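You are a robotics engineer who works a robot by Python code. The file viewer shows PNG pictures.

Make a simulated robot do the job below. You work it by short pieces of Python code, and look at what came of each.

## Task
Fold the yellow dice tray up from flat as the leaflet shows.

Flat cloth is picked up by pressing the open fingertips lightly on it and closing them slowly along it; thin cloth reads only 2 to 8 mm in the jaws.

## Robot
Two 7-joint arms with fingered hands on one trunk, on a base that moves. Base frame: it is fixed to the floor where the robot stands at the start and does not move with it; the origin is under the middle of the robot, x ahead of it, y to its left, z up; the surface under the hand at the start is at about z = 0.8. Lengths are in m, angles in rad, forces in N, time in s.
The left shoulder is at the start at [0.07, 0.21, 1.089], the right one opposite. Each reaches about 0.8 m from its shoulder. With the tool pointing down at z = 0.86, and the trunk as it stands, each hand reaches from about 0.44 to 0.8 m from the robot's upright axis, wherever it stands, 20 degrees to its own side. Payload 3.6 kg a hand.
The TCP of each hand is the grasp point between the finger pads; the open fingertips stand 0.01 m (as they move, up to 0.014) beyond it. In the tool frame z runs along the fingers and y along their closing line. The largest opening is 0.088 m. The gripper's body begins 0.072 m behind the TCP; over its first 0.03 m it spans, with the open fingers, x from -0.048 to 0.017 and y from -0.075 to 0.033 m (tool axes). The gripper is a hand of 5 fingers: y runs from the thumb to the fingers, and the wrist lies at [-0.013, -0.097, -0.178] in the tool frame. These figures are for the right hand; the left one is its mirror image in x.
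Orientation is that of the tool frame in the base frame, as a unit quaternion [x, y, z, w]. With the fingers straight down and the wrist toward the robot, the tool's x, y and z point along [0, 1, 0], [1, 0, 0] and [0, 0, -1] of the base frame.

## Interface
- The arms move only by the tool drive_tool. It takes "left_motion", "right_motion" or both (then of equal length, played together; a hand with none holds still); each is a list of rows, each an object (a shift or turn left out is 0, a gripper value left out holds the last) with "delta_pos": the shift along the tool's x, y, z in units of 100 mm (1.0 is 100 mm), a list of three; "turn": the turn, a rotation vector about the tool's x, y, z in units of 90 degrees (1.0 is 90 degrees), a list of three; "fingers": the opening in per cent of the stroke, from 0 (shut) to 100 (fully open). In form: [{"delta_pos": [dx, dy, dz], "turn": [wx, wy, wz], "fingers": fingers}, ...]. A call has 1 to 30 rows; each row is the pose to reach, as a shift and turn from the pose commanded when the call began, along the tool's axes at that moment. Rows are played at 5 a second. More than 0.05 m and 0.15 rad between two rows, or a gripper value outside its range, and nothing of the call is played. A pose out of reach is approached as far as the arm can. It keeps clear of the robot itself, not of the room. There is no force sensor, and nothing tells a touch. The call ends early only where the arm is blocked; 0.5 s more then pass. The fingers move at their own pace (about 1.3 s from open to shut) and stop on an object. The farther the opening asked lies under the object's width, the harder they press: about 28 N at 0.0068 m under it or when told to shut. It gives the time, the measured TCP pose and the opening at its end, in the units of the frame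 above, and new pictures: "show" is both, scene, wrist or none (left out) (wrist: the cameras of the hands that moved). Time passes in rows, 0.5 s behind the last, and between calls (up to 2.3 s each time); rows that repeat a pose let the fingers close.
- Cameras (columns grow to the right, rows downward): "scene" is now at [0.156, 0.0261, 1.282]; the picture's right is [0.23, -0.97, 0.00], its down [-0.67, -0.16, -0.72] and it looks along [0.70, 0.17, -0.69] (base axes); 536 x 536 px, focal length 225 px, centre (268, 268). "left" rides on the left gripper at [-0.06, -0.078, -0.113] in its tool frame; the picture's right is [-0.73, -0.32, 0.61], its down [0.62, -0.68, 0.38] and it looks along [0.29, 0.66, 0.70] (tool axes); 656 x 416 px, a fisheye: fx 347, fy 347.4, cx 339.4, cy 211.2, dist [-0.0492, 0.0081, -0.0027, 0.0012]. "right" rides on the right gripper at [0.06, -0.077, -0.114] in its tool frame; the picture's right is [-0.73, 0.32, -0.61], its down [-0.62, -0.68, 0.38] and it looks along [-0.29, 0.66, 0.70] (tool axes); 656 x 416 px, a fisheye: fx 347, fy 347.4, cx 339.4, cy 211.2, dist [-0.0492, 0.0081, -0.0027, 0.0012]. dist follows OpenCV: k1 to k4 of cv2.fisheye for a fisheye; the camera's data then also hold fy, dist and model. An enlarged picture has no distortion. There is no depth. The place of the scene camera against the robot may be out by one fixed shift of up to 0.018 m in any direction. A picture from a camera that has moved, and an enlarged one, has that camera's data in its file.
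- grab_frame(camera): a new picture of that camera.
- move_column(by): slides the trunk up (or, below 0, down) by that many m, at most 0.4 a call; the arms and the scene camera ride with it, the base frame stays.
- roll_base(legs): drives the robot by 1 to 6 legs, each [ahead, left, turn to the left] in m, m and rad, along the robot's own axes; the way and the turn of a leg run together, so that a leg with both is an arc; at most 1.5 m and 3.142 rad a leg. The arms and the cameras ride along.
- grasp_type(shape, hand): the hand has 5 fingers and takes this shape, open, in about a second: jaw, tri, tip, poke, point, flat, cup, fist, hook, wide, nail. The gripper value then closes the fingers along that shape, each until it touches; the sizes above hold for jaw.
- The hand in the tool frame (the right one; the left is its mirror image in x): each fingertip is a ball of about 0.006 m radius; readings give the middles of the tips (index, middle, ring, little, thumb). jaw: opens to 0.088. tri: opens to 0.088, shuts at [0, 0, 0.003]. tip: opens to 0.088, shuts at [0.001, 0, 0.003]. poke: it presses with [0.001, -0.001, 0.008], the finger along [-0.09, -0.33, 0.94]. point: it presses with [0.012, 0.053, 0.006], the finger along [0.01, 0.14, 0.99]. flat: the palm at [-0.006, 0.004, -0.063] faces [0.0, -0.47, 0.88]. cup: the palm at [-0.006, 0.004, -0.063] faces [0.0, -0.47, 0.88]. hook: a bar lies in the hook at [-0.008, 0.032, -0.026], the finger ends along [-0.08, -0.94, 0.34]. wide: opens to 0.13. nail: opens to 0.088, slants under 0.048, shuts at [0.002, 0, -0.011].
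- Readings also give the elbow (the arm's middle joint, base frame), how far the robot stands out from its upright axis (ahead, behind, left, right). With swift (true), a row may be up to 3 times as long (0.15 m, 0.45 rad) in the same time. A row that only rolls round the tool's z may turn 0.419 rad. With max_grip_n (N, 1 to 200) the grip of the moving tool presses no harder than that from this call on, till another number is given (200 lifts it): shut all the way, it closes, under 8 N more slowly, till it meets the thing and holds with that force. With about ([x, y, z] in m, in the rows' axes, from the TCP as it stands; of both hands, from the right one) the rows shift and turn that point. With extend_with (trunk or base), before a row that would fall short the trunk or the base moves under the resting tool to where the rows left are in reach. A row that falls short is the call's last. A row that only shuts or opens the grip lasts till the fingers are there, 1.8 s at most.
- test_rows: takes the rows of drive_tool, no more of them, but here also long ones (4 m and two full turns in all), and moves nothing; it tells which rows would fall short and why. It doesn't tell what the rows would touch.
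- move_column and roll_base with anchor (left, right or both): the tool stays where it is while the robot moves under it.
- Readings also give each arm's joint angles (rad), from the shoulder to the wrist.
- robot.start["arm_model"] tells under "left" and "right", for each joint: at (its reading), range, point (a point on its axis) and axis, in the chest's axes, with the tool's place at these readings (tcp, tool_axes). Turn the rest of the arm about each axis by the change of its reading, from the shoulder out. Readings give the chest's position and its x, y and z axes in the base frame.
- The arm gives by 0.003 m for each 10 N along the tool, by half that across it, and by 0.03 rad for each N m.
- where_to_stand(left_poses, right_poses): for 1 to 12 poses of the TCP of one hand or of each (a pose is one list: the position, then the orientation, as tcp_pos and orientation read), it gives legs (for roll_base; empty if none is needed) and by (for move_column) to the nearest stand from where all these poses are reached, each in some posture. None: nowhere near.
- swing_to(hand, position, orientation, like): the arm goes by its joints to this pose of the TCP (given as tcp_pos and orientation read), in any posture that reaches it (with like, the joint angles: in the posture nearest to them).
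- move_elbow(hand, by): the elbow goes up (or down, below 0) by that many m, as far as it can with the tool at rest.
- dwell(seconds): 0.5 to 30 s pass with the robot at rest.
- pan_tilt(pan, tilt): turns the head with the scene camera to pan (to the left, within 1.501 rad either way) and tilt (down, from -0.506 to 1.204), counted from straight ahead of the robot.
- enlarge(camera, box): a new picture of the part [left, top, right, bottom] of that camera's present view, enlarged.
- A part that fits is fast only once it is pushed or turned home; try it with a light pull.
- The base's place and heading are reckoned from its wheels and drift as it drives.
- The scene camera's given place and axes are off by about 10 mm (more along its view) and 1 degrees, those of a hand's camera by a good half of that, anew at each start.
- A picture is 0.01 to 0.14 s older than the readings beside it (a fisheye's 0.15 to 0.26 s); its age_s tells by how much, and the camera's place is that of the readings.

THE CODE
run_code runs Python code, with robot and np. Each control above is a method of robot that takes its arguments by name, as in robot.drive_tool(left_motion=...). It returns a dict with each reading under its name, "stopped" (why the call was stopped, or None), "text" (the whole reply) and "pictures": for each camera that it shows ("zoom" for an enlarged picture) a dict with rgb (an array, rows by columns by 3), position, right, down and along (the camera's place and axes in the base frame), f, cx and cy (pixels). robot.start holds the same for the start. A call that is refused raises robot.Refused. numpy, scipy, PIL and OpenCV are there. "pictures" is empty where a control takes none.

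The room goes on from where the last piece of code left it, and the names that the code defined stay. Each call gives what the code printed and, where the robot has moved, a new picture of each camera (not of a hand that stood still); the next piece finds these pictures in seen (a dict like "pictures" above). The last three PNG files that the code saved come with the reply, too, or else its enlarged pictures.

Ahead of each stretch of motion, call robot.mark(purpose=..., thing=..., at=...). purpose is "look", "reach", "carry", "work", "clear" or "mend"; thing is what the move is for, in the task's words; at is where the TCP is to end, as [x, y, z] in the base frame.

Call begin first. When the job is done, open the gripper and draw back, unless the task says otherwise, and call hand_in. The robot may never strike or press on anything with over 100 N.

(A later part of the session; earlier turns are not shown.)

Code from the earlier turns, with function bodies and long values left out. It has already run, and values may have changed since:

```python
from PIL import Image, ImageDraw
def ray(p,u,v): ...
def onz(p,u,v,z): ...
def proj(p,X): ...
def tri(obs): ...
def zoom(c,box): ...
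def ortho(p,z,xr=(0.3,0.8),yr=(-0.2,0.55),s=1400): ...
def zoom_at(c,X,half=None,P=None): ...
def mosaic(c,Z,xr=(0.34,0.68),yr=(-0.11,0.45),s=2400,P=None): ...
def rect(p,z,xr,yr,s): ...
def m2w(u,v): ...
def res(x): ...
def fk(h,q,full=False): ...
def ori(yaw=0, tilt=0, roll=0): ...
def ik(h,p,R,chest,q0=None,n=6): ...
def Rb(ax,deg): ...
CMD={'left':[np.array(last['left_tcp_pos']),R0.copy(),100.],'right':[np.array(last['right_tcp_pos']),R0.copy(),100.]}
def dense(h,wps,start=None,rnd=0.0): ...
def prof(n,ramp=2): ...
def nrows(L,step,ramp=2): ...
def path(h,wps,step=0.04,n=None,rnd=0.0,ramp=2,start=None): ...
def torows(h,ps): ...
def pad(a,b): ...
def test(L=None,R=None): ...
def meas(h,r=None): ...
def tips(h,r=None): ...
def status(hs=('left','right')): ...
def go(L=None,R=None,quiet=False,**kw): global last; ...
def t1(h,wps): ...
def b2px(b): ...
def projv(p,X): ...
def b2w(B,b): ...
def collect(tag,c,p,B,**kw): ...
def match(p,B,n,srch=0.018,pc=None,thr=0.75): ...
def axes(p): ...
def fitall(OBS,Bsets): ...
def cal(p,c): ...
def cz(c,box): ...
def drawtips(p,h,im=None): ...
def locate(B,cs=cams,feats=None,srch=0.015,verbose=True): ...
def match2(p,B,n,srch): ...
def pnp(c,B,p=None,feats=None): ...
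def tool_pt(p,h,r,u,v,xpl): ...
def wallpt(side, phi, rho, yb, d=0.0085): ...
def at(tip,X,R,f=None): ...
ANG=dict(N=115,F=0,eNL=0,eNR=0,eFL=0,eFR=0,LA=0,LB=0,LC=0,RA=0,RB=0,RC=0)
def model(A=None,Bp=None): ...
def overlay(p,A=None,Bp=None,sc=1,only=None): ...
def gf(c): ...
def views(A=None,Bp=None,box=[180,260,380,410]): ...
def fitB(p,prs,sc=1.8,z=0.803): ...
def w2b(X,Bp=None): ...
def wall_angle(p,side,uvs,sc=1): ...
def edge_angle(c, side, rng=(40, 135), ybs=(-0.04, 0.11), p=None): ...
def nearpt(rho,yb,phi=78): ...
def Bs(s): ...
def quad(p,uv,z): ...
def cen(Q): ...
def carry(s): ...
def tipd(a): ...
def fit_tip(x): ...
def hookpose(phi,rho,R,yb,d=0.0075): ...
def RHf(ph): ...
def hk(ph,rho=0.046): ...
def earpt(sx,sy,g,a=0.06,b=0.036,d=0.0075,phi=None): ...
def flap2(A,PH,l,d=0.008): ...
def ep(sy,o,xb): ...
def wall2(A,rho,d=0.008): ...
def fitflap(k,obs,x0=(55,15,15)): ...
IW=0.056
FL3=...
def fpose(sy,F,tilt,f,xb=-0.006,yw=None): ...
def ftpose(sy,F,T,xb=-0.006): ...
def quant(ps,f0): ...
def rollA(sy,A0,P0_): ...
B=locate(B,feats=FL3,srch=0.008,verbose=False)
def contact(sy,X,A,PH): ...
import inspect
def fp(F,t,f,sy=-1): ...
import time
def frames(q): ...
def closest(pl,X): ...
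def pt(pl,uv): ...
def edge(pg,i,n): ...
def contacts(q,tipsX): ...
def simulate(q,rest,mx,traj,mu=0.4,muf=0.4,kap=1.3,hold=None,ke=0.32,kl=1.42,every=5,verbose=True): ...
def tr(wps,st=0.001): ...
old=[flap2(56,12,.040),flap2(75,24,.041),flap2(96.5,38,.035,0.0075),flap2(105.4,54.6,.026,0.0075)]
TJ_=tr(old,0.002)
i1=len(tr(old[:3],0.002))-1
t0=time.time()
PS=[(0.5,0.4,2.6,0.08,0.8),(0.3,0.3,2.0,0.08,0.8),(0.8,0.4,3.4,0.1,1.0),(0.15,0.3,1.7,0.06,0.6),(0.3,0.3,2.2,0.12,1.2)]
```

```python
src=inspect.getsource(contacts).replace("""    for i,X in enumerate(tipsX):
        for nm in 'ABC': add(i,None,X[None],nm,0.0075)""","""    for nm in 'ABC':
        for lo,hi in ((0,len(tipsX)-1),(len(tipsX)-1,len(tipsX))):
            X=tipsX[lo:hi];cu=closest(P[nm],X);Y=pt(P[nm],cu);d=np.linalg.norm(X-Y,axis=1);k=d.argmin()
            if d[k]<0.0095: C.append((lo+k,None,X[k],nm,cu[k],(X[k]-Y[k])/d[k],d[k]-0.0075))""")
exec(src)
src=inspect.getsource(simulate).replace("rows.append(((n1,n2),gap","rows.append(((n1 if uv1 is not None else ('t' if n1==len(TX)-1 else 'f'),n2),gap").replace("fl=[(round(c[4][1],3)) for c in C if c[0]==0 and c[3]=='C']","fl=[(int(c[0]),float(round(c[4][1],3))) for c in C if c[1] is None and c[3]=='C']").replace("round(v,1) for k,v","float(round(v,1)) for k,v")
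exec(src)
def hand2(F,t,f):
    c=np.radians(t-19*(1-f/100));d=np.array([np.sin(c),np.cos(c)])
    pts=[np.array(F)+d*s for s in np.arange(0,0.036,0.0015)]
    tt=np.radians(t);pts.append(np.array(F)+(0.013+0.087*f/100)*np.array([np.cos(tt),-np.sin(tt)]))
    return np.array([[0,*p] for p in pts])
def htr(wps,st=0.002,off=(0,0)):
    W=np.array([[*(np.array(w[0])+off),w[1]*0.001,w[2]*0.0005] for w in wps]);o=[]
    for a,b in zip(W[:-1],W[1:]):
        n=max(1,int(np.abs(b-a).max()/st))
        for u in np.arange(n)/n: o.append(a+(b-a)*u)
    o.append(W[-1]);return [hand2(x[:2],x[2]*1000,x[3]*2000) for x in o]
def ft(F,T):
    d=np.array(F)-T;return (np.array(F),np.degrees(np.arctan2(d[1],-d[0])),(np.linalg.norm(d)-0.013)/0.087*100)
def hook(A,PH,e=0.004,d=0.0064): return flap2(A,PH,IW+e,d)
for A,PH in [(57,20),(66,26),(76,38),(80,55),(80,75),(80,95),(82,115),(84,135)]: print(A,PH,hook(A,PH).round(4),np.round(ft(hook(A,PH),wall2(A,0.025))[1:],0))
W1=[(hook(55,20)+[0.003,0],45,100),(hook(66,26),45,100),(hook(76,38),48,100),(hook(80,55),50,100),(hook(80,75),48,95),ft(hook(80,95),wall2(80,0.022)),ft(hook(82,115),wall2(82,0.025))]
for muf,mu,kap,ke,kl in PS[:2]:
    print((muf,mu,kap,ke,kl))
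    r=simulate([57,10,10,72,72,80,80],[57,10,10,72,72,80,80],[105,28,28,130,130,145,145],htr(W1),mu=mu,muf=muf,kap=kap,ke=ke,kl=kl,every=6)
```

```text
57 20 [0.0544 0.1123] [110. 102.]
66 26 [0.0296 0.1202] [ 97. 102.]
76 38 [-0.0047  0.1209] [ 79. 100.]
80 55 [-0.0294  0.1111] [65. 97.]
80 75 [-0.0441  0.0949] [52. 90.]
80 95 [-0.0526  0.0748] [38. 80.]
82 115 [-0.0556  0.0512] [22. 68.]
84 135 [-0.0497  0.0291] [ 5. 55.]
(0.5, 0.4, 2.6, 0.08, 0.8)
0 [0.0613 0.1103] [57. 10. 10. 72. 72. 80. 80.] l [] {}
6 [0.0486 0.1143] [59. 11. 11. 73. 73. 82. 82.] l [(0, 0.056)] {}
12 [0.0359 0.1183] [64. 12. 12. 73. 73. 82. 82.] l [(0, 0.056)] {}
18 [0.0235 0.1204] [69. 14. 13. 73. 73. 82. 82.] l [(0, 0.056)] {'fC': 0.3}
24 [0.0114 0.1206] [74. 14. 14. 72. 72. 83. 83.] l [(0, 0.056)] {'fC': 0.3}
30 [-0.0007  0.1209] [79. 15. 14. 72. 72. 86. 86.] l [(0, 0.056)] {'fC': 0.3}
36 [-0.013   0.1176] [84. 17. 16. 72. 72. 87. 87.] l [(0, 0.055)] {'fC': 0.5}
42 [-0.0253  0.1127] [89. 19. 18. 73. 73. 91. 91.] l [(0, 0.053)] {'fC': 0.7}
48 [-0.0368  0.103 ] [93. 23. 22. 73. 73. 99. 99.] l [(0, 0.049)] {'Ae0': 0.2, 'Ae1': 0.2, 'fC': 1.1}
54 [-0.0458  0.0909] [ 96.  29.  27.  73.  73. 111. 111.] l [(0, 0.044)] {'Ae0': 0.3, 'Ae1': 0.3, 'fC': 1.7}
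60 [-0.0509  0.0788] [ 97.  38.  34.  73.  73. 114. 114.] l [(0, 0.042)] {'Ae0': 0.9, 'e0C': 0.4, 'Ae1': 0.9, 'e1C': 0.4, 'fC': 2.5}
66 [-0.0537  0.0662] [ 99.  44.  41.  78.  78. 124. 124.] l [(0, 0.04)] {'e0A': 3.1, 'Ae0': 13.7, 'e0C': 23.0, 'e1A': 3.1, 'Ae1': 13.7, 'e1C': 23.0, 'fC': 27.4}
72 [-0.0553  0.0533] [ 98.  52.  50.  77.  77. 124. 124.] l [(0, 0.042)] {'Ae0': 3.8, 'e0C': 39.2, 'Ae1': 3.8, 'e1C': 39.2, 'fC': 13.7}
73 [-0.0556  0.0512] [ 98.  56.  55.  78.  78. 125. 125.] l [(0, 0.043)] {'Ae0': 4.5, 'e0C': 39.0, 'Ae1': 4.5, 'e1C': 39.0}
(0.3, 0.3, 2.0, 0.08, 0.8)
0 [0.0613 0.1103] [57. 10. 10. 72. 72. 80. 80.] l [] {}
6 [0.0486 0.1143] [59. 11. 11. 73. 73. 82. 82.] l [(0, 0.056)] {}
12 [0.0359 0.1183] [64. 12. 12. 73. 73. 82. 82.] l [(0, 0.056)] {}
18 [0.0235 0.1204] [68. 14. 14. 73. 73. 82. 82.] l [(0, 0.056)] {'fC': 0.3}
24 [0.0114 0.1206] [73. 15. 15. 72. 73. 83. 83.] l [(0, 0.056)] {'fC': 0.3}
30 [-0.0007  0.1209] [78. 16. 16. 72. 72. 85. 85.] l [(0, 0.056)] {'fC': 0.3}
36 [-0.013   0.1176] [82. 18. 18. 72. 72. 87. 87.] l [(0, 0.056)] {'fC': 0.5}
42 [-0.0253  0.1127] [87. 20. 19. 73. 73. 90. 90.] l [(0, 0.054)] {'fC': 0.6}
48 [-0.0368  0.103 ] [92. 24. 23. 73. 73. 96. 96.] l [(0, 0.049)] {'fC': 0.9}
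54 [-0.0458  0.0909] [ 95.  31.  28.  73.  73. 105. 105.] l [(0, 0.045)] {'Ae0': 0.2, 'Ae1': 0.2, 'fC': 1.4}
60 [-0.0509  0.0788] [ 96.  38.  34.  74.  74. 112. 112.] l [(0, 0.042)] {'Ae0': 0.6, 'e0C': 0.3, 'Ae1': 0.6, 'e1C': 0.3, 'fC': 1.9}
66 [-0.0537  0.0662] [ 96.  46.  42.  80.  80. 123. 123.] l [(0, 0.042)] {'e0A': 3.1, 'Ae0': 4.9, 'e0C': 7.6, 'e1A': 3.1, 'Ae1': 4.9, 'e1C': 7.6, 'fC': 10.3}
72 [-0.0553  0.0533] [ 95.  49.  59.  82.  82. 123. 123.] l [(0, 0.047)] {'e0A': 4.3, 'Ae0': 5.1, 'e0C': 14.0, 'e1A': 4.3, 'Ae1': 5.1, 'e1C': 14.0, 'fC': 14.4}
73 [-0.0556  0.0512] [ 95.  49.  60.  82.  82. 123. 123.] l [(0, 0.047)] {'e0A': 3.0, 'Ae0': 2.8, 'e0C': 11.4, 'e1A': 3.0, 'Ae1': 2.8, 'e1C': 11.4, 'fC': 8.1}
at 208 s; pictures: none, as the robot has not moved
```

```python
src=inspect.getsource(simulate) if False else src
src2=src.replace("hold=None,","hold=None,gstop=None,").replace("                for key,gap,Jn,s,Jt,m in rows:\n                    d=gap","                if gstop is not None and it<gstop[1]:\n                    for j in (5,6):\n                        x=qq[j]-np.radians(gstop[0])\n                        if x>0: e+=10*x*x;g[j]+=20*x\n                for key,gap,Jn,s,Jt,m in rows:\n                    d=gap")
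exec(src2)
def face(A,PH,l): return flap2(A,PH,l,0.0075)
def plan(l=0.046,A=88):
    return [(face(57,20,l),35,100),(face(75,28,l),35,100),(face(A,42,l),36,90),(face(A,64,l),38,75),ft(face(A,88,l),wall2(84,0.040)),ft(face(A,105,l-.001),wall2(86,0.038)),ft(face(A,125,l-.003),wall2(88,0.036)),ft(face(88,150,l-.005),wall2(88,0.030))]
W=plan();TT=htr(W);k=len(htr(W[:5]));print(len(TT),k)
for muf,mu,kap,ke,kl in [PS[0],PS[3]]:
    for nm,kw in (('wall held',dict(hold=90.5)),('ears held',dict(gstop=(89,k)))):
        print(nm,(muf,mu,kap,ke,kl))
        r=simulate([57,10,10,72,90.5 if 'hold' in kw else 72,80,80],[57,10,10,72,72,80,80],[105,28,28,130,130,145,145],TT,mu=mu,muf=muf,kap=kap,ke=ke,kl=kl,verbose=False,**kw)
        for i in list(range(36,len(TT),6))+[len(TT)-1]: print('  ',i,r[3][i][0].round(0),r[3][i][1],{str(a[0])+a[1]:float(round(v,1)) for a,v in r[3][i][2].items() if v>0.3})
```

```text
75 54
wall held (0.5, 0.4, 2.6, 0.08, 0.8)
   36 [ 96.  11.  11.  74.  92. 110.  81.] [(0, 0.042)] {'Ae0': 1.8, 'e1A': 7.9, 'Ae1': 16.5}
   42 [ 95.  23.  22.  73.  92. 107.  85.] [(0, 0.04)] {'Ae0': 0.3, 'e1A': 1.3, 'Ae1': 9.3, 'fC': 1.3}
   48 [ 95.  34.  30.  73.  92. 107.  86.] [(0, 0.037)] {'Ae0': 0.4, 'e1A': 1.3, 'Ae1': 9.6, 'fC': 2.2}
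   54 [ 96.  43.  37.  77.  92. 115.  86.] [(0, 0.037)] {'Ae0': 1.6, 'e0C': 2.1, 'e1A': 0.8, 'Ae1': 11.1, 'fC': 3.7}
   60 [ 97.  47.  49.  79.  92. 119.  86.] [(0, 0.036)] {'e0A': 16.0, 'Ae0': 19.8, 'e0C': 59.7, 'Ae1': 12.3, 'fC': 31.6}
   66 [ 96.  53.  74.  79.  92. 121.  83.] [(0, 0.035)] {'e0A': 2.2, 'Ae0': 2.1, 'e0C': 32.8, 'e1A': 4.4, 'Ae1': 11.1}
   72 [ 96.  60.  84.  79.  92. 122.  83.] [(0, 0.035)] {'Ae0': 0.6, 'e0C': 27.8, 'Ce0': 18.8, 'e1A': 10.1, 'Ae1': 10.6, 'fC': 6.2}
   74 [ 96.  64.  89.  80.  92. 125.  86.] [(0, 0.036)] {'e0A': 2.3, 'Ae0': 3.4, 'e0C': 26.6, 'Ce0': 30.5, 'Ae1': 11.5, 'fC': 8.3}
ears held (0.5, 0.4, 2.6, 0.08, 0.8)
   36 [87. 21. 21. 73. 73. 89. 89.] [(0, 0.046)] {'e0C': 0.8, 'e1C': 0.8, 'fC': 1.2}
   42 [87. 29. 30. 76. 76. 89. 89.] [(0, 0.046)] {'e0B': 0.6, 'e0C': 1.0, 'e1B': 0.6, 'e1C': 1.0, 'fC': 2.0}
   48 [87. 37. 39. 77. 77. 89. 89.] [(0, 0.046)] {'e0B': 1.1, 'e0C': 0.6, 'e1B': 1.1, 'e1C': 0.6, 'fC': 2.3}
   54 [87. 46. 45. 79. 79. 89. 89.] [(0, 0.047)] {'e0C': 0.6, 'e1C': 0.6, 'fC': 2.5}
   60 [88. 53. 51. 80. 80. 91. 91.] [(0, 0.045)] {'e0C': 0.3, 'e1C': 0.3, 'fC': 2.8}
   66 [89. 63. 59. 81. 81. 90. 90.] [(0, 0.042)] {'e0C': 0.3, 'e1C': 0.3, 'fC': 3.3}
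   72 [89. 75. 68. 82. 82. 90. 90.] [(0, 0.04)] {'e0B': 0.4, 'e1B': 0.4, 'fC': 3.9}
   74 [88. 79. 71. 83. 83. 89. 89.] [(0, 0.04)] {'e0B': 0.3, 'e0C': 0.5, 'e1B': 0.3, 'e1C': 0.5, 'fC': 4.1}
wall held (0.15, 0.3, 1.7, 0.06, 0.6)
   36 [91. 17. 16. 73. 91. 93. 82.] [(0, 0.045)] {'e1A': 8.2, 'fC': 1.4}
   42 [90. 28. 26. 74. 90. 95. 92.] [(0, 0.043)] {'e1A': 0.7, 'fC': 1.1}
   48 [90. 38. 33. 76. 90. 97. 93.] [(0, 0.043)] {'e1A': 0.9, 'fC': 1.4}
   54 [90. 47. 41. 78. 90. 99. 90.] [(0, 0.043)] {'e1A': 0.4, 'fC': 1.7}
   60 [91. 54. 48. 81. 90. 96. 90.] [(0, 0.042)] {'fC': 1.9}
   66 [87. 64. 58. 81. 90. 89. 90.] [(0, 0.044)] {'e0C': 0.3, 'fC': 2.1}
   72 [87. 73. 70. 83. 90. 89. 90.] [(0, 0.041)] {'e0A': 0.8, 'e0C': 1.6, 'fC': 2.6}
   74 [88. 76. 74. 83. 90. 89. 90.] [(0, 0.041)] {'e0A': 1.1, 'e0C': 2.0, 'fC': 2.8}
ears held (0.15, 0.3, 1.7, 0.06, 0.6)
   36 [87. 21. 21. 73. 73. 89. 89.] [(0, 0.046)] {'fC': 0.7}
   42 [87. 30. 29. 76. 76. 89. 89.] [(0, 0.046)] {'fC': 1.2}
   48 [87. 39. 37. 78. 78. 89. 89.] [(0, 0.046)] {'e0B': 0.4, 'e1B': 0.4, 'fC': 1.4}
   54 [91. 45. 42. 79. 79. 93. 93.] [(0, 0.043)] {'fC': 1.6}
   60 [91. 54. 49. 80. 80. 94. 94.] [(0, 0.042)] {'e0C': 0.3, 'e1C': 0.4, 'fC': 1.9}
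   66 [87. 64. 59. 81. 81. 89. 89.] [(0, 0.044)] {'fC': 2.1}
   72 [88. 72. 71. 82. 82. 89. 89.] [(0, 0.041)] {'e0A': 0.4, 'e0C': 0.9, 'e1A': 0.4, 'e1C': 0.9, 'fC': 2.7}
   74 [88. 75. 74. 83. 83. 89. 89.] [(0, 0.041)] {'e0A': 0.6, 'e0C': 1.0, 'e1A': 0.6, 'e1C': 1.0, 'fC': 2.8}
at 208 s; pictures: none, as the robot has not moved
```

```python
def grv(A,PH,t,dz=0.0037):
    # finger-ball centre for the flap's tip edge seated in the groove of the shut jaw
    E=flap2(A,PH,IW,0);tt=np.radians(t)
    return (E+dz*np.array([np.sin(tt),np.cos(tt)])+0.0065*np.array([-np.cos(tt),np.sin(tt)]),t,0)
def planG(A0=57,P0=20):
    g=grv(A0,P0,10)
    W=[(g[0]+[0,0.008],10,0),g,grv(64,36,10),grv(68,56,6),grv(70,80,-4),grv(71,96,-12),grv(72,105,-15)]
    return W
WG=planG()
F1=face(72,107,0.050)
WT=[(face(72,107,0.060),0,0),(F1,-2,0),(F1+[0,-0.001],-8,10),(F1+[0,-0.002],-8,75),ft(face(80,106,0.045),wall2(74,0.040)),ft(face(86,112,0.040),wall2(86,0.038)),ft(face(88,130,0.039),wall2(88,0.034)),ft(face(88,155,0.038),wall2(88,0.028))]
for w in WG+WT: print(np.round(w[0],4),round(w[1]),round(w[2]))
for (muf,mu,kap,ke,kl),off in [(PS[0],(0,0)),(PS[3],(0.003,0.002)),(PS[2],(-0.003,-0.001))]:
    TT=htr(WG+WT,off=off);ks=[len(htr((WG+WT)[:i+1]))-1 for i in range(1,len(WG+WT))]
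    print((muf,mu,kap,ke,kl),off)
    r=simulate([57,10,10,72,72,84,84],[57,10,10,72,72,84,84],[105,28,28,130,130,150,150],TT,mu=mu,muf=muf,kap=kap,ke=ke,kl=kl,verbose=False)
    for i in ks: print('  ',i,r[3][i][0].round(0),r[3][i][1],{str(a[0])+a[1]:float(round(v,1)) for a,v in r[3][i][2].items() if v>0.3})
```

```text
[0.0415 0.1226] 10 0
[0.0415 0.1146] 10 0
[0.0113 0.1192] 10 0
[-0.0158  0.1117] 6 0
[-0.037   0.0926] -4 0
[-0.0453  0.0762] -12 0
[-0.0482  0.0662] -15 0
[-0.045   0.0698] 0 0
[-0.035   0.0697] -2 0
[-0.035   0.0687] -8 10
[-0.035   0.0677] -8 75
[-0.0393  0.0655] 27 60
[-0.041   0.0576] 21 49
[-0.0386  0.0439] 12 41
[-0.0277  0.0303] 4 27
(0.5, 0.4, 2.6, 0.08, 0.8) (0, 0)
   4 [57. 10. 10. 73. 73. 85. 85.] [(0, 0.056), (24, 0.056)] {}
   19 [64. 18. 18. 73. 73. 85. 85.] [(0, 0.056), (24, 0.056)] {'fC': 1.6, 'tC': 1.7}
   32 [68. 28. 28. 73. 73. 85. 85.] [(0, 0.056), (24, 0.055)] {'fC': 3.1, 'tC': 2.0}
   42 [70. 41. 40. 73. 73. 85. 85.] [(0, 0.056), (24, 0.053)] {'fC': 2.2, 'tC': 0.9}
   50 [71. 49. 48. 76. 76. 91. 91.] [(0, 0.056), (24, 0.051)] {'fC': 2.3, 'tC': 1.0}
   55 [73. 54. 53. 81. 81. 94. 94.] [(0, 0.056), (24, 0.05)] {'e0C': 0.5, 'e1C': 0.5, 'fC': 1.4, 'tC': 2.9}
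   62 [70. 54. 54. 81. 81. 91. 91.] [(24, 0.05)] {'e0C': 0.5, 'e1C': 0.5, 'tC': 2.9}
   66 [62. 56. 56. 83. 83. 83. 83.] [(0, 0.056), (24, 0.048)] {'tC': 2.9}
   69 [57. 56. 55. 83. 83. 82. 82.] [(24, 0.046)] {'tC': 3.0}
   85 [57. 28. 27. 73. 73. 85. 85.] [] {}
   102 [73. 28. 27. 73. 73. 85. 85.] [] {'tA': 0.7}
   105 [85. 25. 25. 73. 73. 88. 88.] [(23, 0.045)] {'tA': 3.2, 'fC': 0.4}
   111 [87. 28. 27. 73. 73. 91. 91.] [] {'tA': 1.6}
   117 [87. 28. 27. 73. 73. 91. 91.] [] {'tA': 1.9}
(0.15, 0.3, 1.7, 0.06, 0.6) (0.003, 0.002)
   4 [57. 10. 10. 73. 73. 85. 85.] [(0, 0.056)] {}
   19 [67. 14. 13. 73. 73. 85. 85.] [(0, 0.056), (24, 0.056)] {}
   32 [68. 26. 26. 73. 73. 85. 85.] [(0, 0.056), (24, 0.055)] {'fC': 1.5, 'tC': 1.4}
   42 [69. 40. 39. 73. 73. 85. 85.] [(0, 0.056), (24, 0.053)] {'fC': 1.3, 'tC': 1.1}
   50 [69. 49. 47. 75. 75. 90. 90.] [(0, 0.056), (24, 0.052)] {'fC': 1.1, 'tC': 1.2}
   55 [70. 54. 52. 80. 80. 94. 94.] [(0, 0.056), (24, 0.05)] {'fC': 0.9, 'tC': 1.6}
   62 [70. 54. 52. 80. 80. 94. 94.] [(0, 0.056), (24, 0.047)] {'fC': 0.7, 'tC': 1.2}
   66 [ 81.  50.  47.  78.  78. 100. 100.] [(0, 0.038), (24, 0.025)] {'fC': 1.9}
   69 [ 81.  51.  48.  79.  79. 101. 101.] [(0, 0.037)] {'fC': 2.1}
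   85 [ 82.  51.  48.  80.  80. 101. 101.] [(0, 0.036)] {'fC': 2.1}
   102 [ 86.  51.  48.  81.  81. 105. 105.] [(0, 0.036)] {'fC': 2.1}
   105 [88. 56. 53. 83. 82. 97. 95.] [(0, 0.034)] {'fC': 2.5}
   111 [87. 68. 62. 82. 82. 89. 89.] [(0, 0.036)] {'e0C': 0.7, 'e1C': 0.7, 'fC': 2.7}
   117 [88. 79. 79. 83. 83. 89. 89.] [(0, 0.034)] {'e0A': 0.9, 'e0C': 1.6, 'e1A': 0.9, 'e1C': 1.6, 'fC': 3.8}
(0.8, 0.4, 3.4, 0.1, 1.0) (-0.003, -0.001)
   4 [54. 15. 15. 73. 73. 85. 85.] [(0, 0.056), (24, 0.056)] {'fC': 0.6, 'tC': 1.0}
   19 [64. 20. 20. 73. 73. 85. 85.] [(0, 0.056), (24, 0.056)] {'fC': 2.5, 'tC': 2.5}
   32 [69. 29. 28. 73. 73. 85. 85.] [(0, 0.056), (24, 0.054)] {'fC': 4.4, 'tC': 2.3}
   42 [72. 41. 40. 73. 73. 85. 85.] [(0, 0.056), (24, 0.052)] {'fC': 2.9, 'tC': 0.4}
   50 [74. 49. 48. 77. 77. 92. 92.] [(0, 0.056), (24, 0.051)] {'e0C': 0.3, 'e1C': 0.3, 'fC': 3.1, 'tC': 0.6}
   55 [76. 53. 52. 81. 81. 95. 95.] [(0, 0.056), (24, 0.05)] {'e0C': 0.6, 'e1C': 0.6, 'fC': 2.0, 'tC': 4.2}
   62 [72. 54. 53. 81. 81. 91. 91.] [(24, 0.05)] {'e0C': 0.6, 'e1C': 0.6, 'tC': 3.8}
   66 [63. 57. 56. 83. 83. 84. 84.] [(0, 0.056), (24, 0.05)] {'e0C': 0.7, 'e1C': 0.7, 'tC': 4.0}
   69 [55. 57. 57. 84. 84. 82. 82.] [(24, 0.051)] {'e0C': 0.4, 'e1C': 0.4, 'tC': 3.8}
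   85 [57. 28. 29. 73. 73. 85. 85.] [] {}
   102 [55. 42. 29. 73. 73. 85. 85.] [] {}
   105 [57. 42. 29. 73. 73. 85. 85.] [] {}
   111 [57. 42. 29. 73. 73. 85. 85.] [] {}
   117 [57. 42. 29. 73. 73. 85. 85.] [] {}
at 208 s; pictures: none, as the robot has not moved
```

```python
def byT(T,t,f=0):
    tt=np.radians(t);return (np.array(T)+(0.013+0.087*f/100)*np.array([-np.cos(tt),np.sin(tt)]),t,f)
def thumb(w): return hand2(*w)[-1][1:]
def planG(A0=57,P0=20,A1=50,P1=104):
    g=grv(A0,P0,8)
    return [(g[0]+[0,0.008],8,0),g,grv(59,40,8),grv(56,65,7),grv(53,86,5),grv(A1,P1,4)]
WG=planG();Tt=thumb(WG[-1])
WT=[byT(Tt+[0.002,0.0],33),byT(Tt+[0.005,-0.001],34),byT(Tt+[0.005,0.0],17),(byT(Tt+[0.005,0.0],17)[0]+[-0.004,-0.002],14,62),(face(76,96,0.042),28,72),ft(face(82,106,0.041),wall2(80,0.040)),ft(face(86,120,0.040),wall2(86,0.038)),ft(face(88,150,0.039),wall2(88,0.030))]
for w in WG+WT: print(np.round(w[0],4),round(w[1]),round(w[2]),np.round(thumb(w),4))
def runsim(W,cases,st=([57,10,10,72,72,84,84],[105,28,28,130,130,150,150])):
  for (muf,mu,kap,ke,kl),off in cases:
    TT=htr(W,off=off);ks=[len(htr(W[:i+1]))-1 for i in range(1,len(W))]
    print((muf,mu,kap,ke,kl),off)
    r=simulate(st[0],st[0],st[1],TT,mu=mu,muf=muf,kap=kap,ke=ke,kl=kl,verbose=False)
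    for i in ks[3:]: print('  ',i,r[3][i][0].round(0),r[3][i][1],{str(a[0])+a[1]:float(round(v,1)) for a,v in r[3][i][2].items() if v>0.3})
runsim(WG+WT,[(PS[0],(0,0)),(PS[3],(0.003,0.002)),(PS[2],(-0.003,-0.001))])
```

```text
[0.0413 0.1224] 8 0 [0.0542 0.1206]
[0.0413 0.1144] 8 0 [0.0542 0.1126]
[0.017  0.1166] 8 0 [0.0299 0.1148]
[-0.0015  0.1076] 7 0 [0.0114 0.106 ]
[-0.0134  0.0943] 5 0 [-0.0004  0.0932]
[-0.0197  0.08  ] 4 0 [-0.0067  0.0791]
[-0.0156  0.0862] 33 0 [-0.0047  0.0791]
[-0.0125  0.0854] 34 0 [-0.0017  0.0781]
[-0.0142  0.0829] 17 0 [-0.0017  0.0791]
[-0.0182  0.0809] 14 62 [0.0468 0.0647]
[-0.0296  0.0758] 28 72 [0.0372 0.0403]
[-0.0376  0.0647] 27 53 [0.0148 0.038 ]
[-0.0401  0.0517] 16 46 [0.0106 0.0373]
[-0.0307  0.0319] 3 31 [0.009  0.0297]
(0.5, 0.4, 2.6, 0.08, 0.8) (0, 0)
   30 [53. 43. 43. 73. 73. 85. 85.] [(0, 0.056), (24, 0.053)] {'fC': 5.0, 'tC': 5.2}
   37 [50. 53. 52. 73. 73. 86. 86.] [(0, 0.056), (24, 0.051)] {'fC': 0.8, 'tC': 2.8}
   51 [64. 47. 46. 73. 73. 85. 85.] [(24, 0.034)] {'tC': 2.7}
   52 [61. 48. 47. 73. 73. 85. 85.] [(24, 0.034)] {'tC': 2.9}
   60 [76. 40. 39. 73. 73. 87. 87.] [(0, 0.032), (24, 0.019)] {'fC': 2.0}
   75 [80. 41. 39. 73. 73. 91. 91.] [(0, 0.03)] {'fC': 2.1}
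   82 [ 89.  42.  40.  75.  75. 102. 102.] [(0, 0.029)] {'fC': 2.5}
   87 [ 93.  49.  47.  82.  82. 109. 109.] [(0, 0.029)] {'Ae0': 5.2, 'e0C': 8.0, 'Ae1': 5.2, 'e1C': 8.0, 'fC': 11.6}
   93 [ 91.  62.  56.  86.  86. 102. 102.] [(0, 0.035)] {'Ae0': 1.0, 'e0C': 1.0, 'Ae1': 1.0, 'e1C': 1.0, 'fC': 4.5}
   102 [88. 79. 70. 83. 83. 89. 89.] [(0, 0.038)] {'e0B': 0.3, 'e0C': 0.7, 'e1B': 0.3, 'e1C': 0.7, 'fC': 4.2}
(0.15, 0.3, 1.7, 0.06, 0.6) (0.003, 0.002)
   30 [52. 42. 42. 73. 73. 85. 85.] [(0, 0.056), (24, 0.053)] {'fC': 1.9, 'tC': 2.0}
   37 [49. 52. 52. 73. 73. 85. 85.] [(0, 0.056), (24, 0.051)] {'fC': 1.2, 'tC': 1.4}
   51 [80. 33. 32. 73. 73. 86. 86.] [(0, 0.031), (24, 0.018)] {'fC': 0.7}
   52 [78. 33. 32. 73. 73. 85. 85.] [(0, 0.03), (24, 0.017)] {'fC': 0.7}
   60 [80. 34. 33. 73. 73. 86. 86.] [(0, 0.027)] {'fC': 0.9}
   75 [83. 35. 33. 73. 73. 90. 90.] [(0, 0.026)] {'fC': 1.0}
   82 [ 92.  37.  35.  75.  75. 101. 101.] [(0, 0.024)] {'fC': 1.3}
   87 [ 93.  49.  46.  81.  81. 106. 106.] [(0, 0.026)] {'Ae0': 0.6, 'e0C': 1.3, 'Ae1': 0.6, 'e1C': 1.3, 'fC': 3.8}
   93 [87. 63. 56. 81. 81. 89. 89.] [(0, 0.035)] {'fC': 2.5}
   102 [88. 77. 75. 83. 83. 89. 89.] [(0, 0.035)] {'e0A': 0.8, 'e0C': 1.4, 'e1A': 0.8, 'e1C': 1.4, 'fC': 3.4}
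(0.8, 0.4, 3.4, 0.1, 1.0) (-0.003, -0.001)
   30 [55. 44. 43. 73. 73. 85. 85.] [(0, 0.056), (24, 0.052)] {'fC': 8.9, 'tC': 10.5}
   37 [53. 53. 52. 74. 74. 88. 88.] [(0, 0.056), (24, 0.05)] {'fC': 0.9, 'tC': 4.3}
   51 [51. 53. 53. 74. 74. 88. 88.] [(24, 0.05)] {'tC': 3.3}
   52 [48. 54. 54. 74. 74. 87. 87.] [(24, 0.05)] {'tC': 3.5}
   60 [49. 53. 53. 73. 73. 87. 87.] [(0, 0.056), (24, 0.05)] {'tC': 3.2}
   75 [30. 46. 46. 73. 73. 85. 85.] [(24, 0.029)] {'tC': 3.3}
   82 [20. 78. 67. 73. 73. 86. 86.] [(24, 0.024)] {'tC': 9.7}
   87 [ 36.  90.  71.  71.  71. 123. 123.] [(24, 0.032)] {'Ce0': 0.5, 'Ce1': 0.5, 'tC': 6.9}
   93 [ 39.  89.  72.  71.  71. 127. 127.] [(24, 0.034)] {'Ce0': 0.5, 'Ce1': 0.5, 'tC': 6.4}
   102 [ 34.  91.  78.  72.  72. 116. 116.] [(24, 0.039)] {'Ce0': 0.4, 'Ce1': 0.4, 'tC': 5.9}
at 208 s; pictures: none, as the robot has not moved
```

```python
def plan2(A0,P0,l=0.047):
    return [(face(A0,P0,l)+[0.004,0.002],35,100),(face(A0,P0,l),35,100),(face(68,P0+10,l),35,95),(face(75,80,l),35,85),(face(78,95,l),33,72),ft(face(82,108,l-.002),wall2(82,0.040)),ft(face(86,122,l-.004),wall2(86,0.038)),ft(face(88,150,l-.007),wall2(88,0.030))]
for Pm in (108,122):
    s_=0.61*(Pm/2-11);print('---- max fold',Pm)
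    runsim(plan2(55,2*s_),[(PS[0],(0,0)),(PS[3],(0.003,0.002)),(PS[2],(0.002,-0.002))],st=([55,s_,s_,72,72,84,84],[100,Pm/2,Pm/2,130,130,150,150]))
```

```text
---- max fold 108
(0.5, 0.4, 2.6, 0.08, 0.8) (0, 0)
   34 [86. 44. 43. 76. 76. 98. 98.] [(0, 0.039)] {'fC': 2.1}
   40 [ 90.  52.  50.  82.  82. 102. 102.] [(0, 0.036)] {'e0C': 0.5, 'e1C': 0.5, 'fC': 3.3}
   46 [91. 64. 56. 84. 84. 97. 97.] [(0, 0.038)] {'e0A': 0.4, 'Ae0': 0.4, 'e0C': 0.5, 'e1A': 0.4, 'Ae1': 0.4, 'e1C': 0.5, 'fC': 3.7}
   54 [88. 79. 70. 83. 83. 89. 89.] [(0, 0.039)] {'e0B': 0.3, 'e0C': 0.7, 'e1B': 0.3, 'e1C': 0.7, 'fC': 4.2}
(0.15, 0.3, 1.7, 0.06, 0.6) (0.003, 0.002)
   34 [83. 44. 43. 76. 76. 95. 95.] [(0, 0.039)] {'fC': 1.3}
   40 [87. 52. 50. 81. 81. 99. 99.] [(0, 0.037)] {'fC': 2.1}
   46 [87. 63. 58. 81. 81. 89. 89.] [(0, 0.038)] {'e0C': 0.4, 'e1C': 0.4, 'fC': 2.4}
   54 [88. 77. 75. 83. 83. 89. 89.] [(0, 0.036)] {'e0A': 0.8, 'e0C': 1.4, 'e1A': 0.8, 'e1C': 1.4, 'fC': 3.3}
(0.8, 0.4, 3.4, 0.1, 1.0) (0.002, -0.002)
   34 [87. 45. 44. 77. 77. 99. 99.] [(0, 0.035)] {'e0C': 0.4, 'e1C': 0.4, 'fC': 3.2}
   40 [ 92.  53.  51.  83.  83. 103. 103.] [(0, 0.032)] {'Ae0': 0.5, 'e0C': 1.0, 'Ae1': 0.5, 'e1C': 1.0, 'fC': 5.3}
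   46 [91. 67. 57. 85. 85. 97. 97.] [(0, 0.036)] {'Ae0': 1.8, 'e0C': 0.7, 'Ae1': 1.8, 'e1C': 0.7, 'fC': 5.1}
   54 [89. 84. 70. 83. 83. 90. 90.] [(0, 0.038)] {'e0B': 0.5, 'e1B': 0.5, 'fC': 5.5}
---- max fold 122
(0.5, 0.4, 2.6, 0.08, 0.8) (0, 0)
   31 [85. 44. 44. 76. 76. 97. 97.] [(0, 0.04)] {'fC': 1.7}
   37 [ 89.  52.  51.  82.  82. 102. 102.] [(0, 0.037)] {'e0C': 0.5, 'e1C': 0.5, 'fC': 2.8}
   43 [91. 62. 59. 82. 82. 94. 94.] [(0, 0.038)] {'Ae0': 0.7, 'e0C': 0.5, 'Ae1': 0.7, 'e1C': 0.5, 'fC': 3.5}
   51 [88. 79. 71. 83. 83. 89. 89.] [(0, 0.039)] {'e0B': 0.3, 'e0C': 0.7, 'e1B': 0.3, 'e1C': 0.7, 'fC': 4.2}
(0.15, 0.3, 1.7, 0.06, 0.6) (0.003, 0.002)
   31 [79. 46. 45. 76. 76. 94. 94.] [(0, 0.044)] {'fC': 1.1}
   37 [83. 53. 52. 82. 82. 97. 97.] [(0, 0.041)] {'fC': 1.7}
   43 [85. 62. 60. 82. 82. 89. 89.] [(0, 0.04)] {'e0C': 0.3, 'e1C': 0.3, 'fC': 2.2}
   51 [87. 76. 76. 85. 85. 89. 89.] [(0, 0.037)] {'e0C': 1.1, 'e1C': 1.1, 'fC': 3.4}
(0.8, 0.4, 3.4, 0.1, 1.0) (0.002, -0.002)
   31 [86. 45. 44. 77. 77. 98. 98.] [(0, 0.036)] {'e0C': 0.4, 'e1C': 0.4, 'fC': 2.5}
   37 [ 91.  54.  52.  83.  83. 102. 102.] [(0, 0.033)] {'e0C': 0.5, 'e1C': 0.5, 'fC': 4.1}
   43 [91. 65. 59. 84. 84. 96. 96.] [(0, 0.036)] {'e0A': 0.9, 'Ae0': 0.9, 'e0C': 0.8, 'e1A': 0.9, 'Ae1': 0.9, 'e1C': 0.8, 'fC': 4.9}
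   51 [89. 84. 70. 83. 83. 90. 90.] [(0, 0.037)] {'e0B': 0.5, 'e1B': 0.5, 'fC': 5.5}
at 208 s; pictures: none, as the robot has not moved
```

```python
def P3(w,sy=-1,xb=-0.003): return fpose(sy,np.array(w[0]),w[1],w[2],xb)
deep=[grv(57,20,8),grv(64,36,8),grv(68,56,5),grv(70,80,-4),grv(71,96,-12),grv(72,105,-15),byT(face(73,125,0.049),-15),byT(face(72,145,0.048),-15)]
runsim([(deep[0][0]+[0,0.008],8,0)]+deep,[(PS[0],(0,0)),(PS[3],(0.003,0.002))])
w=[((-0.005,0.080),33,44),((0.035,0.083),30,36),((0.068,0.092),24,22),((0.072,0.125),13,6),((0.046,0.138),8,0)]
Rr=quant(path('right',[P3(x) for x in w],step=0.018,rnd=0.015),CMD['right'][2]);Rr[-1][2]=0
print(len(Rr),[round(r[2]) for r in Rr])
t=test(R=Rr+[list(P3(x)) for x in deep])
```

```text
(0.5, 0.4, 2.6, 0.08, 0.8) (0, 0)
   41 [70. 41. 40. 73. 73. 85. 85.] [(0, 0.056), (24, 0.053)] {'fC': 2.3, 'tC': 1.1}
   49 [71. 49. 48. 76. 76. 91. 91.] [(0, 0.056), (24, 0.051)] {'fC': 2.3, 'tC': 1.0}
   54 [73. 54. 53. 81. 81. 94. 94.] [(0, 0.056), (24, 0.05)] {'e0C': 0.5, 'e1C': 0.5, 'fC': 1.4, 'tC': 2.9}
   62 [76. 53. 71. 87. 87. 93. 93.] [(0, 0.056), (24, 0.047)] {'e0C': 7.3, 'Ce0': 6.4, 'e1C': 7.3, 'Ce1': 6.4, 'tC': 12.7}
   69 [ 85.  39. 107.  88.  88.  89.  89.] [(24, 0.041)] {'e0A': 0.6, 'e0C': 13.2, 'Ce0': 13.6, 'e1A': 0.6, 'e1C': 13.2, 'Ce1': 13.6, 'tC': 17.6}
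(0.15, 0.3, 1.7, 0.06, 0.6) (0.003, 0.002)
   41 [69. 40. 39. 73. 73. 85. 85.] [(0, 0.056), (24, 0.053)] {'fC': 1.3, 'tC': 1.2}
   49 [69. 49. 47. 75. 75. 90. 90.] [(0, 0.056), (24, 0.052)] {'fC': 1.1, 'tC': 1.2}
   54 [70. 54. 52. 80. 80. 94. 94.] [(0, 0.056), (24, 0.05)] {'fC': 0.9, 'tC': 1.6}
   62 [74. 52. 71. 88. 88. 88. 88.] [(0, 0.056), (24, 0.046)] {'e0C': 7.6, 'e1C': 7.6, 'tC': 8.1}
   69 [ 79.  22. 126.  88.  88.  90.  90.] [(24, 0.044)] {'e0A': 3.5, 'e0C': 21.4, 'Ce0': 11.2, 'e1A': 3.5, 'e1C': 21.4, 'Ce1': 11.2, 'tC': 11.3}
13 [44, 44, 44, 39, 34, 27, 20, 16, 11, 7, 7, 1, 0]
every row is in reach
right fingertips at the last pose, as now bent (base frame): [[0.424, -0.01, 0.83], [0.438, -0.011, 0.83], [0.452, -0.012, 0.832], [0.465, -0.01, 0.842], [0.421, -0.059, 0.843]]
at 210 s; pictures: scene
```

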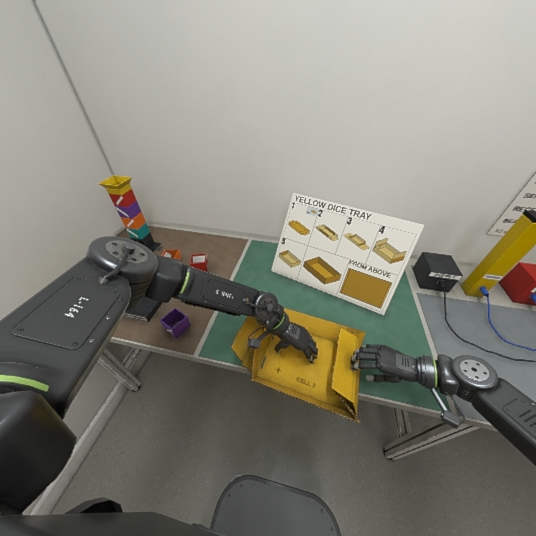

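```python
robot.mark(purpose='mend',thing='right end flap of the yellow dice tray: let it spring back off the ears and go to its tip edge',at=list(map(float,Rr[-1][0])))
go(R=Rr)
B=locate(B,feats=FL3,srch=0.008);yB=np.degrees(B[3])
ANG.update(RA=57,RB=10,RC=10,N=73,F=73,eNR=84,eFR=84)
views(box=[270,300,420,440])
```

```text
right pos [ 0.4131 -0.1225  0.9399] err mm [ 0.2 -0.1 -1.7] rot deg [ 0.  -0.3 -0.3] w 0.0 q [0.572, 1.136, -0.824, 1.977, 1.756, -0.981, -0.923]
   tips tool [0.0056, 0.0041, 0.0034] [-0.0078, 0.0036, 0.0026] [-0.0009, -0.0014, 0.001] world idx [ 0.4083 -0.1172  0.9371] th [ 0.4138 -0.1239  0.9387]
B [ 0.4426  0.0557 -0.1375] deg -7.88 inl 9 of 9 [('s:cFR', 0.2), ('s:cNL', 0.5), ('s:cNR', 0.7), ('s:txt', 0.2), ('l:cNL', 1.0), ('l:cNR', 1.0), ('l:txt', 0.7), ('r:cNL', 0.5), ('r:txt', 0.2)]
at 215 s; pictures: scene, right, vs.png, vl.png, vr.png
```

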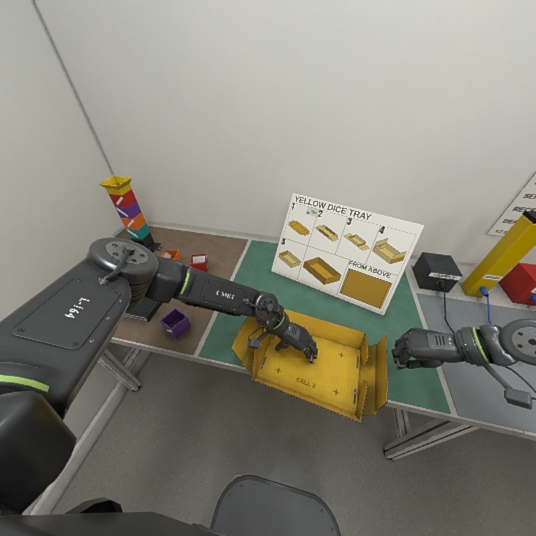

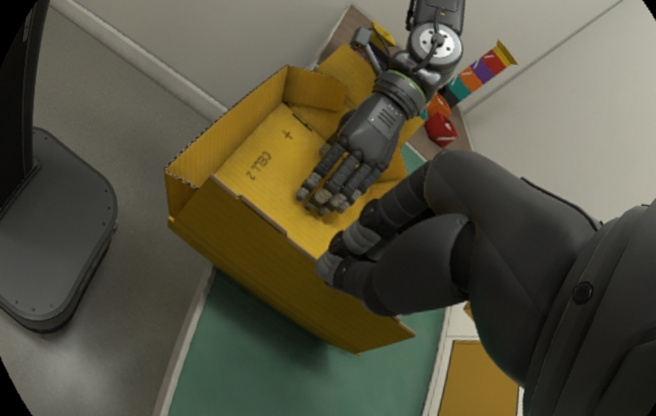

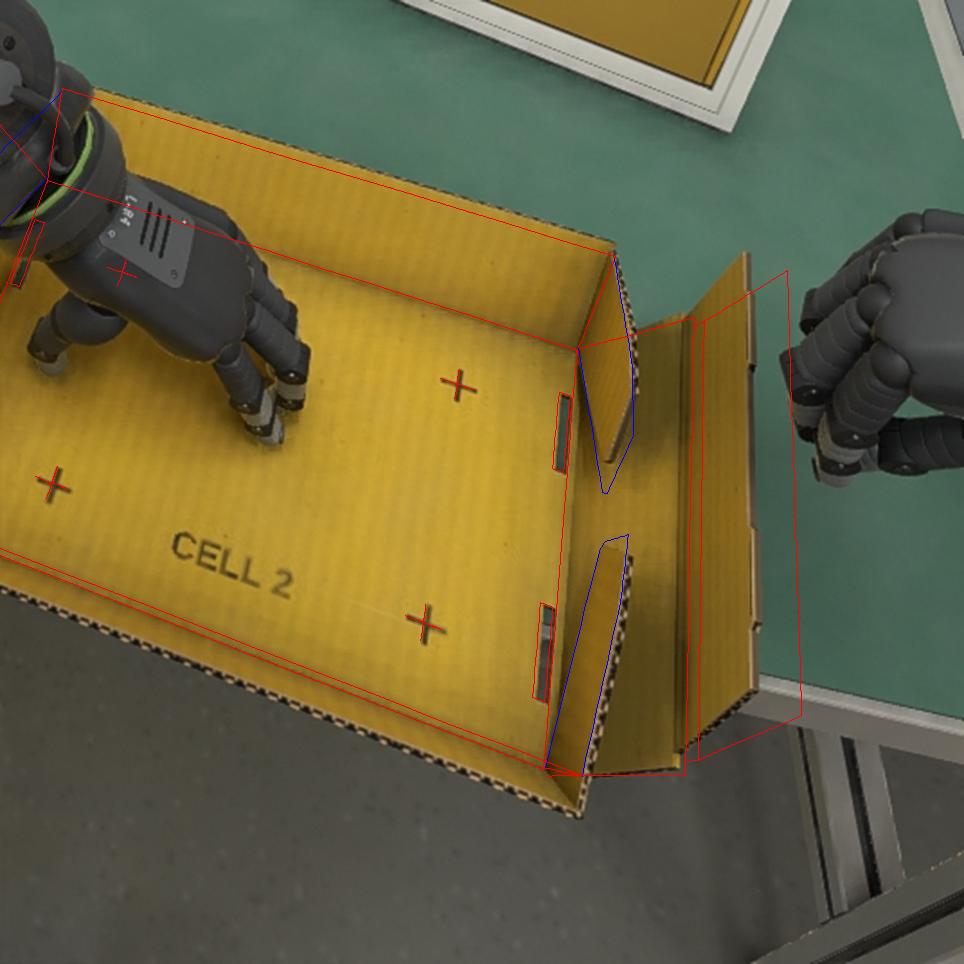

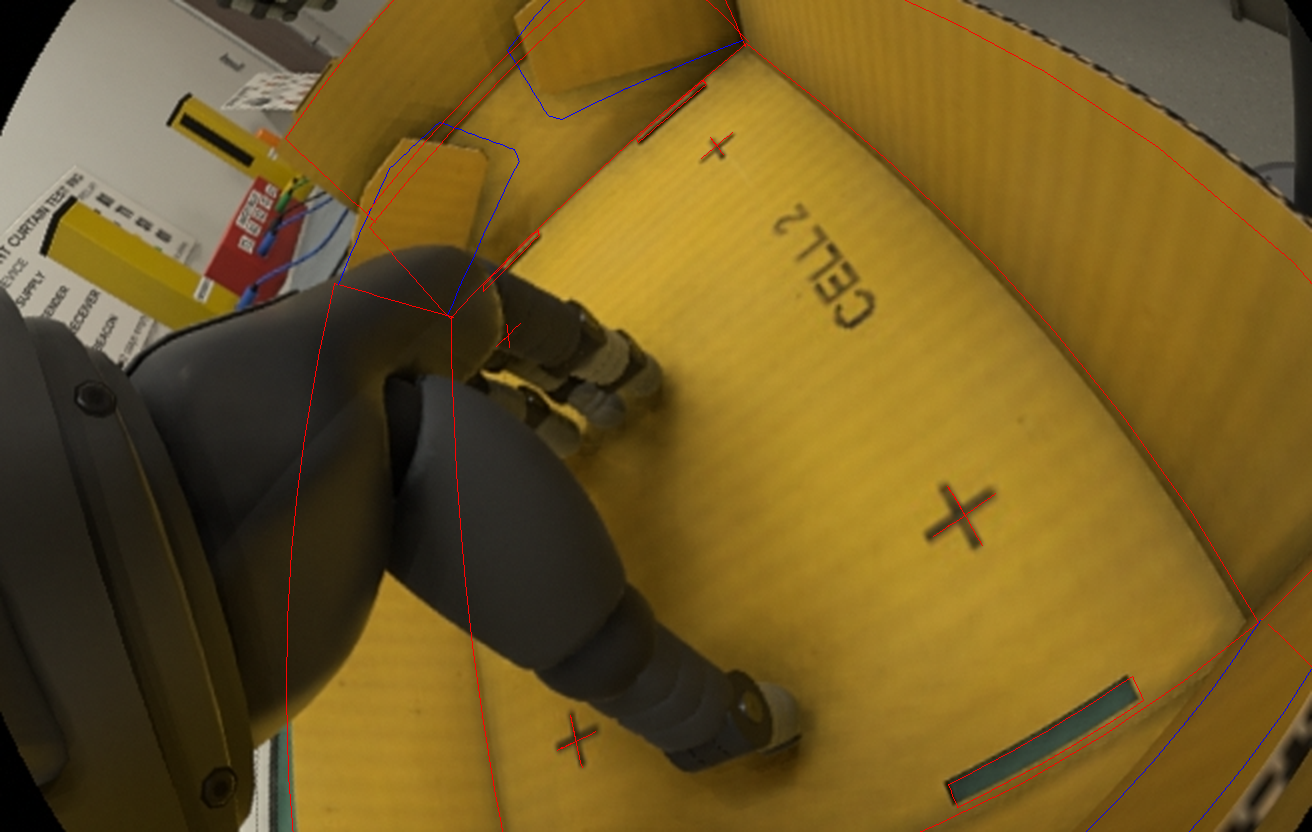

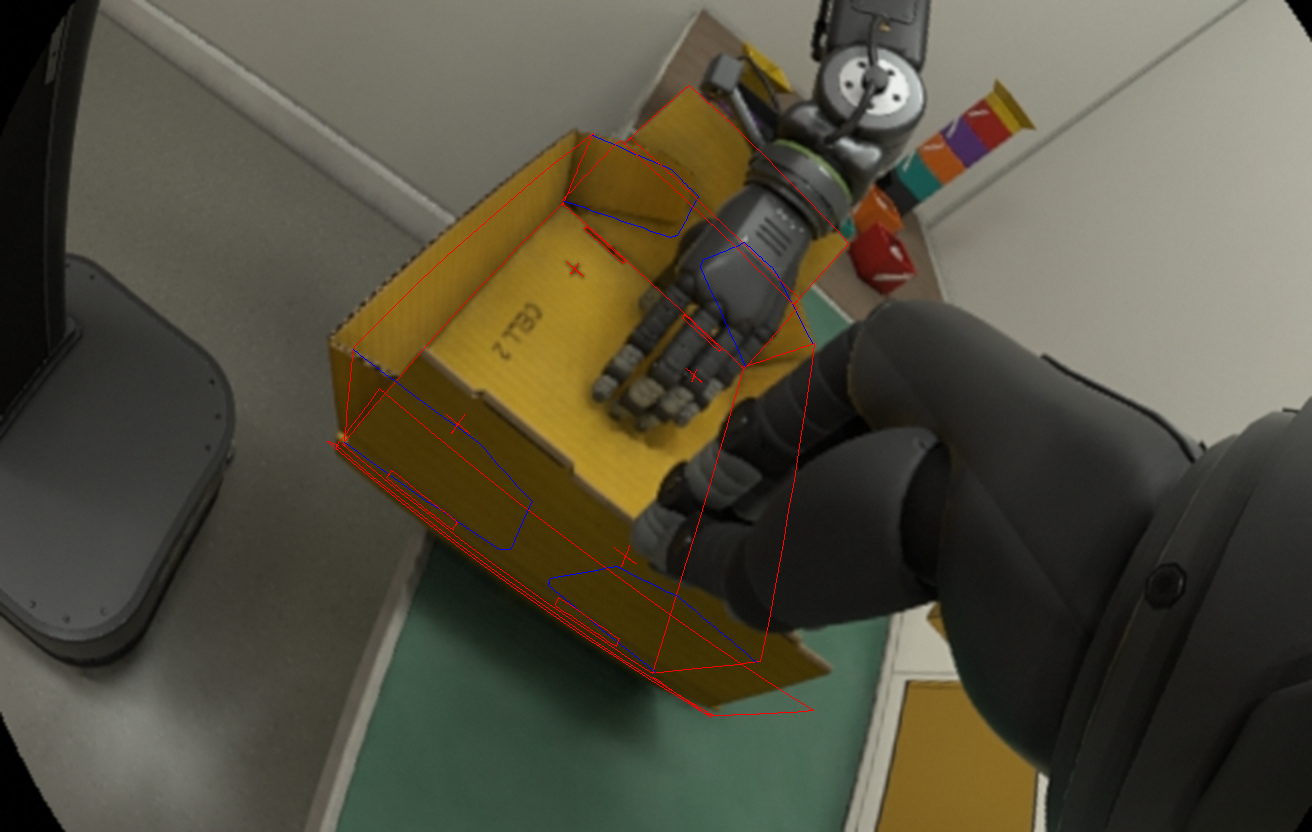

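```python
import os
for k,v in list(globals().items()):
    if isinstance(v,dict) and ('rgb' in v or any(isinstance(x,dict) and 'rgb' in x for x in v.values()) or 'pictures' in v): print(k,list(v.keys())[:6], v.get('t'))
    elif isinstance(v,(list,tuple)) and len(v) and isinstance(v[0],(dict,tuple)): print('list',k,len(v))
print(sorted(f for f in os.listdir('.') if f.endswith('.png')))
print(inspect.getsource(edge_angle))
ps=cz('scene',[270,300,420,440]);pr=gf('right');pl_=gf('left')
obs=[(ps,1.8,'C',1,(748,252)),(ps,1.8,'C',2,(757,688)),(pr,2,'C',1,(427,349)),(pr,2,'C',2,(830,671)),(ps,1.8,'A',1,(679,768)),(pr,2,'A',2,(708,708))]
m=model()
for p,sc,nm,i,uv in obs: print(nm,i,(proj(p,m['R'+nm][i])*sc).round(),uv)
```

```text
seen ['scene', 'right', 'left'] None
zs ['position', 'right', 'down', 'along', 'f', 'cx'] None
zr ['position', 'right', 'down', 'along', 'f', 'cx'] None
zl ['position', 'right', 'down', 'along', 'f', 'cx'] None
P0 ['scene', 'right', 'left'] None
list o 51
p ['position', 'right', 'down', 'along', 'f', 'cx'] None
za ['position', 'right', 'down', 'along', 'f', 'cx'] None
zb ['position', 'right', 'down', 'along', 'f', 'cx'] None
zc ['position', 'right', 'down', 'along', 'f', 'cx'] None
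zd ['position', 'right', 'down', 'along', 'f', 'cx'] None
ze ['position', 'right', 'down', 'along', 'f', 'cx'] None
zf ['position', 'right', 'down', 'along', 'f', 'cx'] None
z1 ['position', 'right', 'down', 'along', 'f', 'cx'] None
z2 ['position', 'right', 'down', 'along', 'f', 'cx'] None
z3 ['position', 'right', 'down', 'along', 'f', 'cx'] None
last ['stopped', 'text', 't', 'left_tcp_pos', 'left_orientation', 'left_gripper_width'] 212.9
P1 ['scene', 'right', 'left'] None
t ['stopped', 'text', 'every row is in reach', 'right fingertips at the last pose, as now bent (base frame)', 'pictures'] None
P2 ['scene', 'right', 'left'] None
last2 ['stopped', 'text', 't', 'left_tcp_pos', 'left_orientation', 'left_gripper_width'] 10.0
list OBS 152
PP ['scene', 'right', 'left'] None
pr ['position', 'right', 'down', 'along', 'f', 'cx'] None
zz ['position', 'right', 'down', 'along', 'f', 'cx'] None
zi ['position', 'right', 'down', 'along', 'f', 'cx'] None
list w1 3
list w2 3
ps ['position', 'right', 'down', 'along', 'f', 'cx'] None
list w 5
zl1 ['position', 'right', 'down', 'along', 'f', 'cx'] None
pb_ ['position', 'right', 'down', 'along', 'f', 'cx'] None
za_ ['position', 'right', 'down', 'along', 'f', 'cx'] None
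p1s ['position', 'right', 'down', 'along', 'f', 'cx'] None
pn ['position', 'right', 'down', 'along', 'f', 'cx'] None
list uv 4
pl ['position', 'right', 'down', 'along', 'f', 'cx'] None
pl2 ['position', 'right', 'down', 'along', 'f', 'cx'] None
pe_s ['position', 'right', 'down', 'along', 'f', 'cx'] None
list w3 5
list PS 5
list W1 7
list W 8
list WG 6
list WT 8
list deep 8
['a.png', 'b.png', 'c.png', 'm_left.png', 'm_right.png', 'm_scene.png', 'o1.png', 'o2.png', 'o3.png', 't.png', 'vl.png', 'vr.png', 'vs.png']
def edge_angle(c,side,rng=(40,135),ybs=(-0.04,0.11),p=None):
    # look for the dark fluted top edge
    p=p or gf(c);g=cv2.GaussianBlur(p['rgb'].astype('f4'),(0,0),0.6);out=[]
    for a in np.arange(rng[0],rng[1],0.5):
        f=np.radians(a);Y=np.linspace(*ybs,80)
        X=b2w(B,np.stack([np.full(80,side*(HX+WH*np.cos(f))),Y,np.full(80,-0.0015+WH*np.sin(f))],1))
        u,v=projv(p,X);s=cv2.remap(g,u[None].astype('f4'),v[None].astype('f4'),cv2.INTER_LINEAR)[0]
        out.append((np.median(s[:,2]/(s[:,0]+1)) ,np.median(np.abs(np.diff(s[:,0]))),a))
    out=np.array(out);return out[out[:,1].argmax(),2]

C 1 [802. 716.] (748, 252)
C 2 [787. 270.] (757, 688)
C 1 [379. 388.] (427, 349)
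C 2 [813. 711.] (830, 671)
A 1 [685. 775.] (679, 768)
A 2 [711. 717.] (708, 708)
at 217 s; pictures: 419_zoom.png
```

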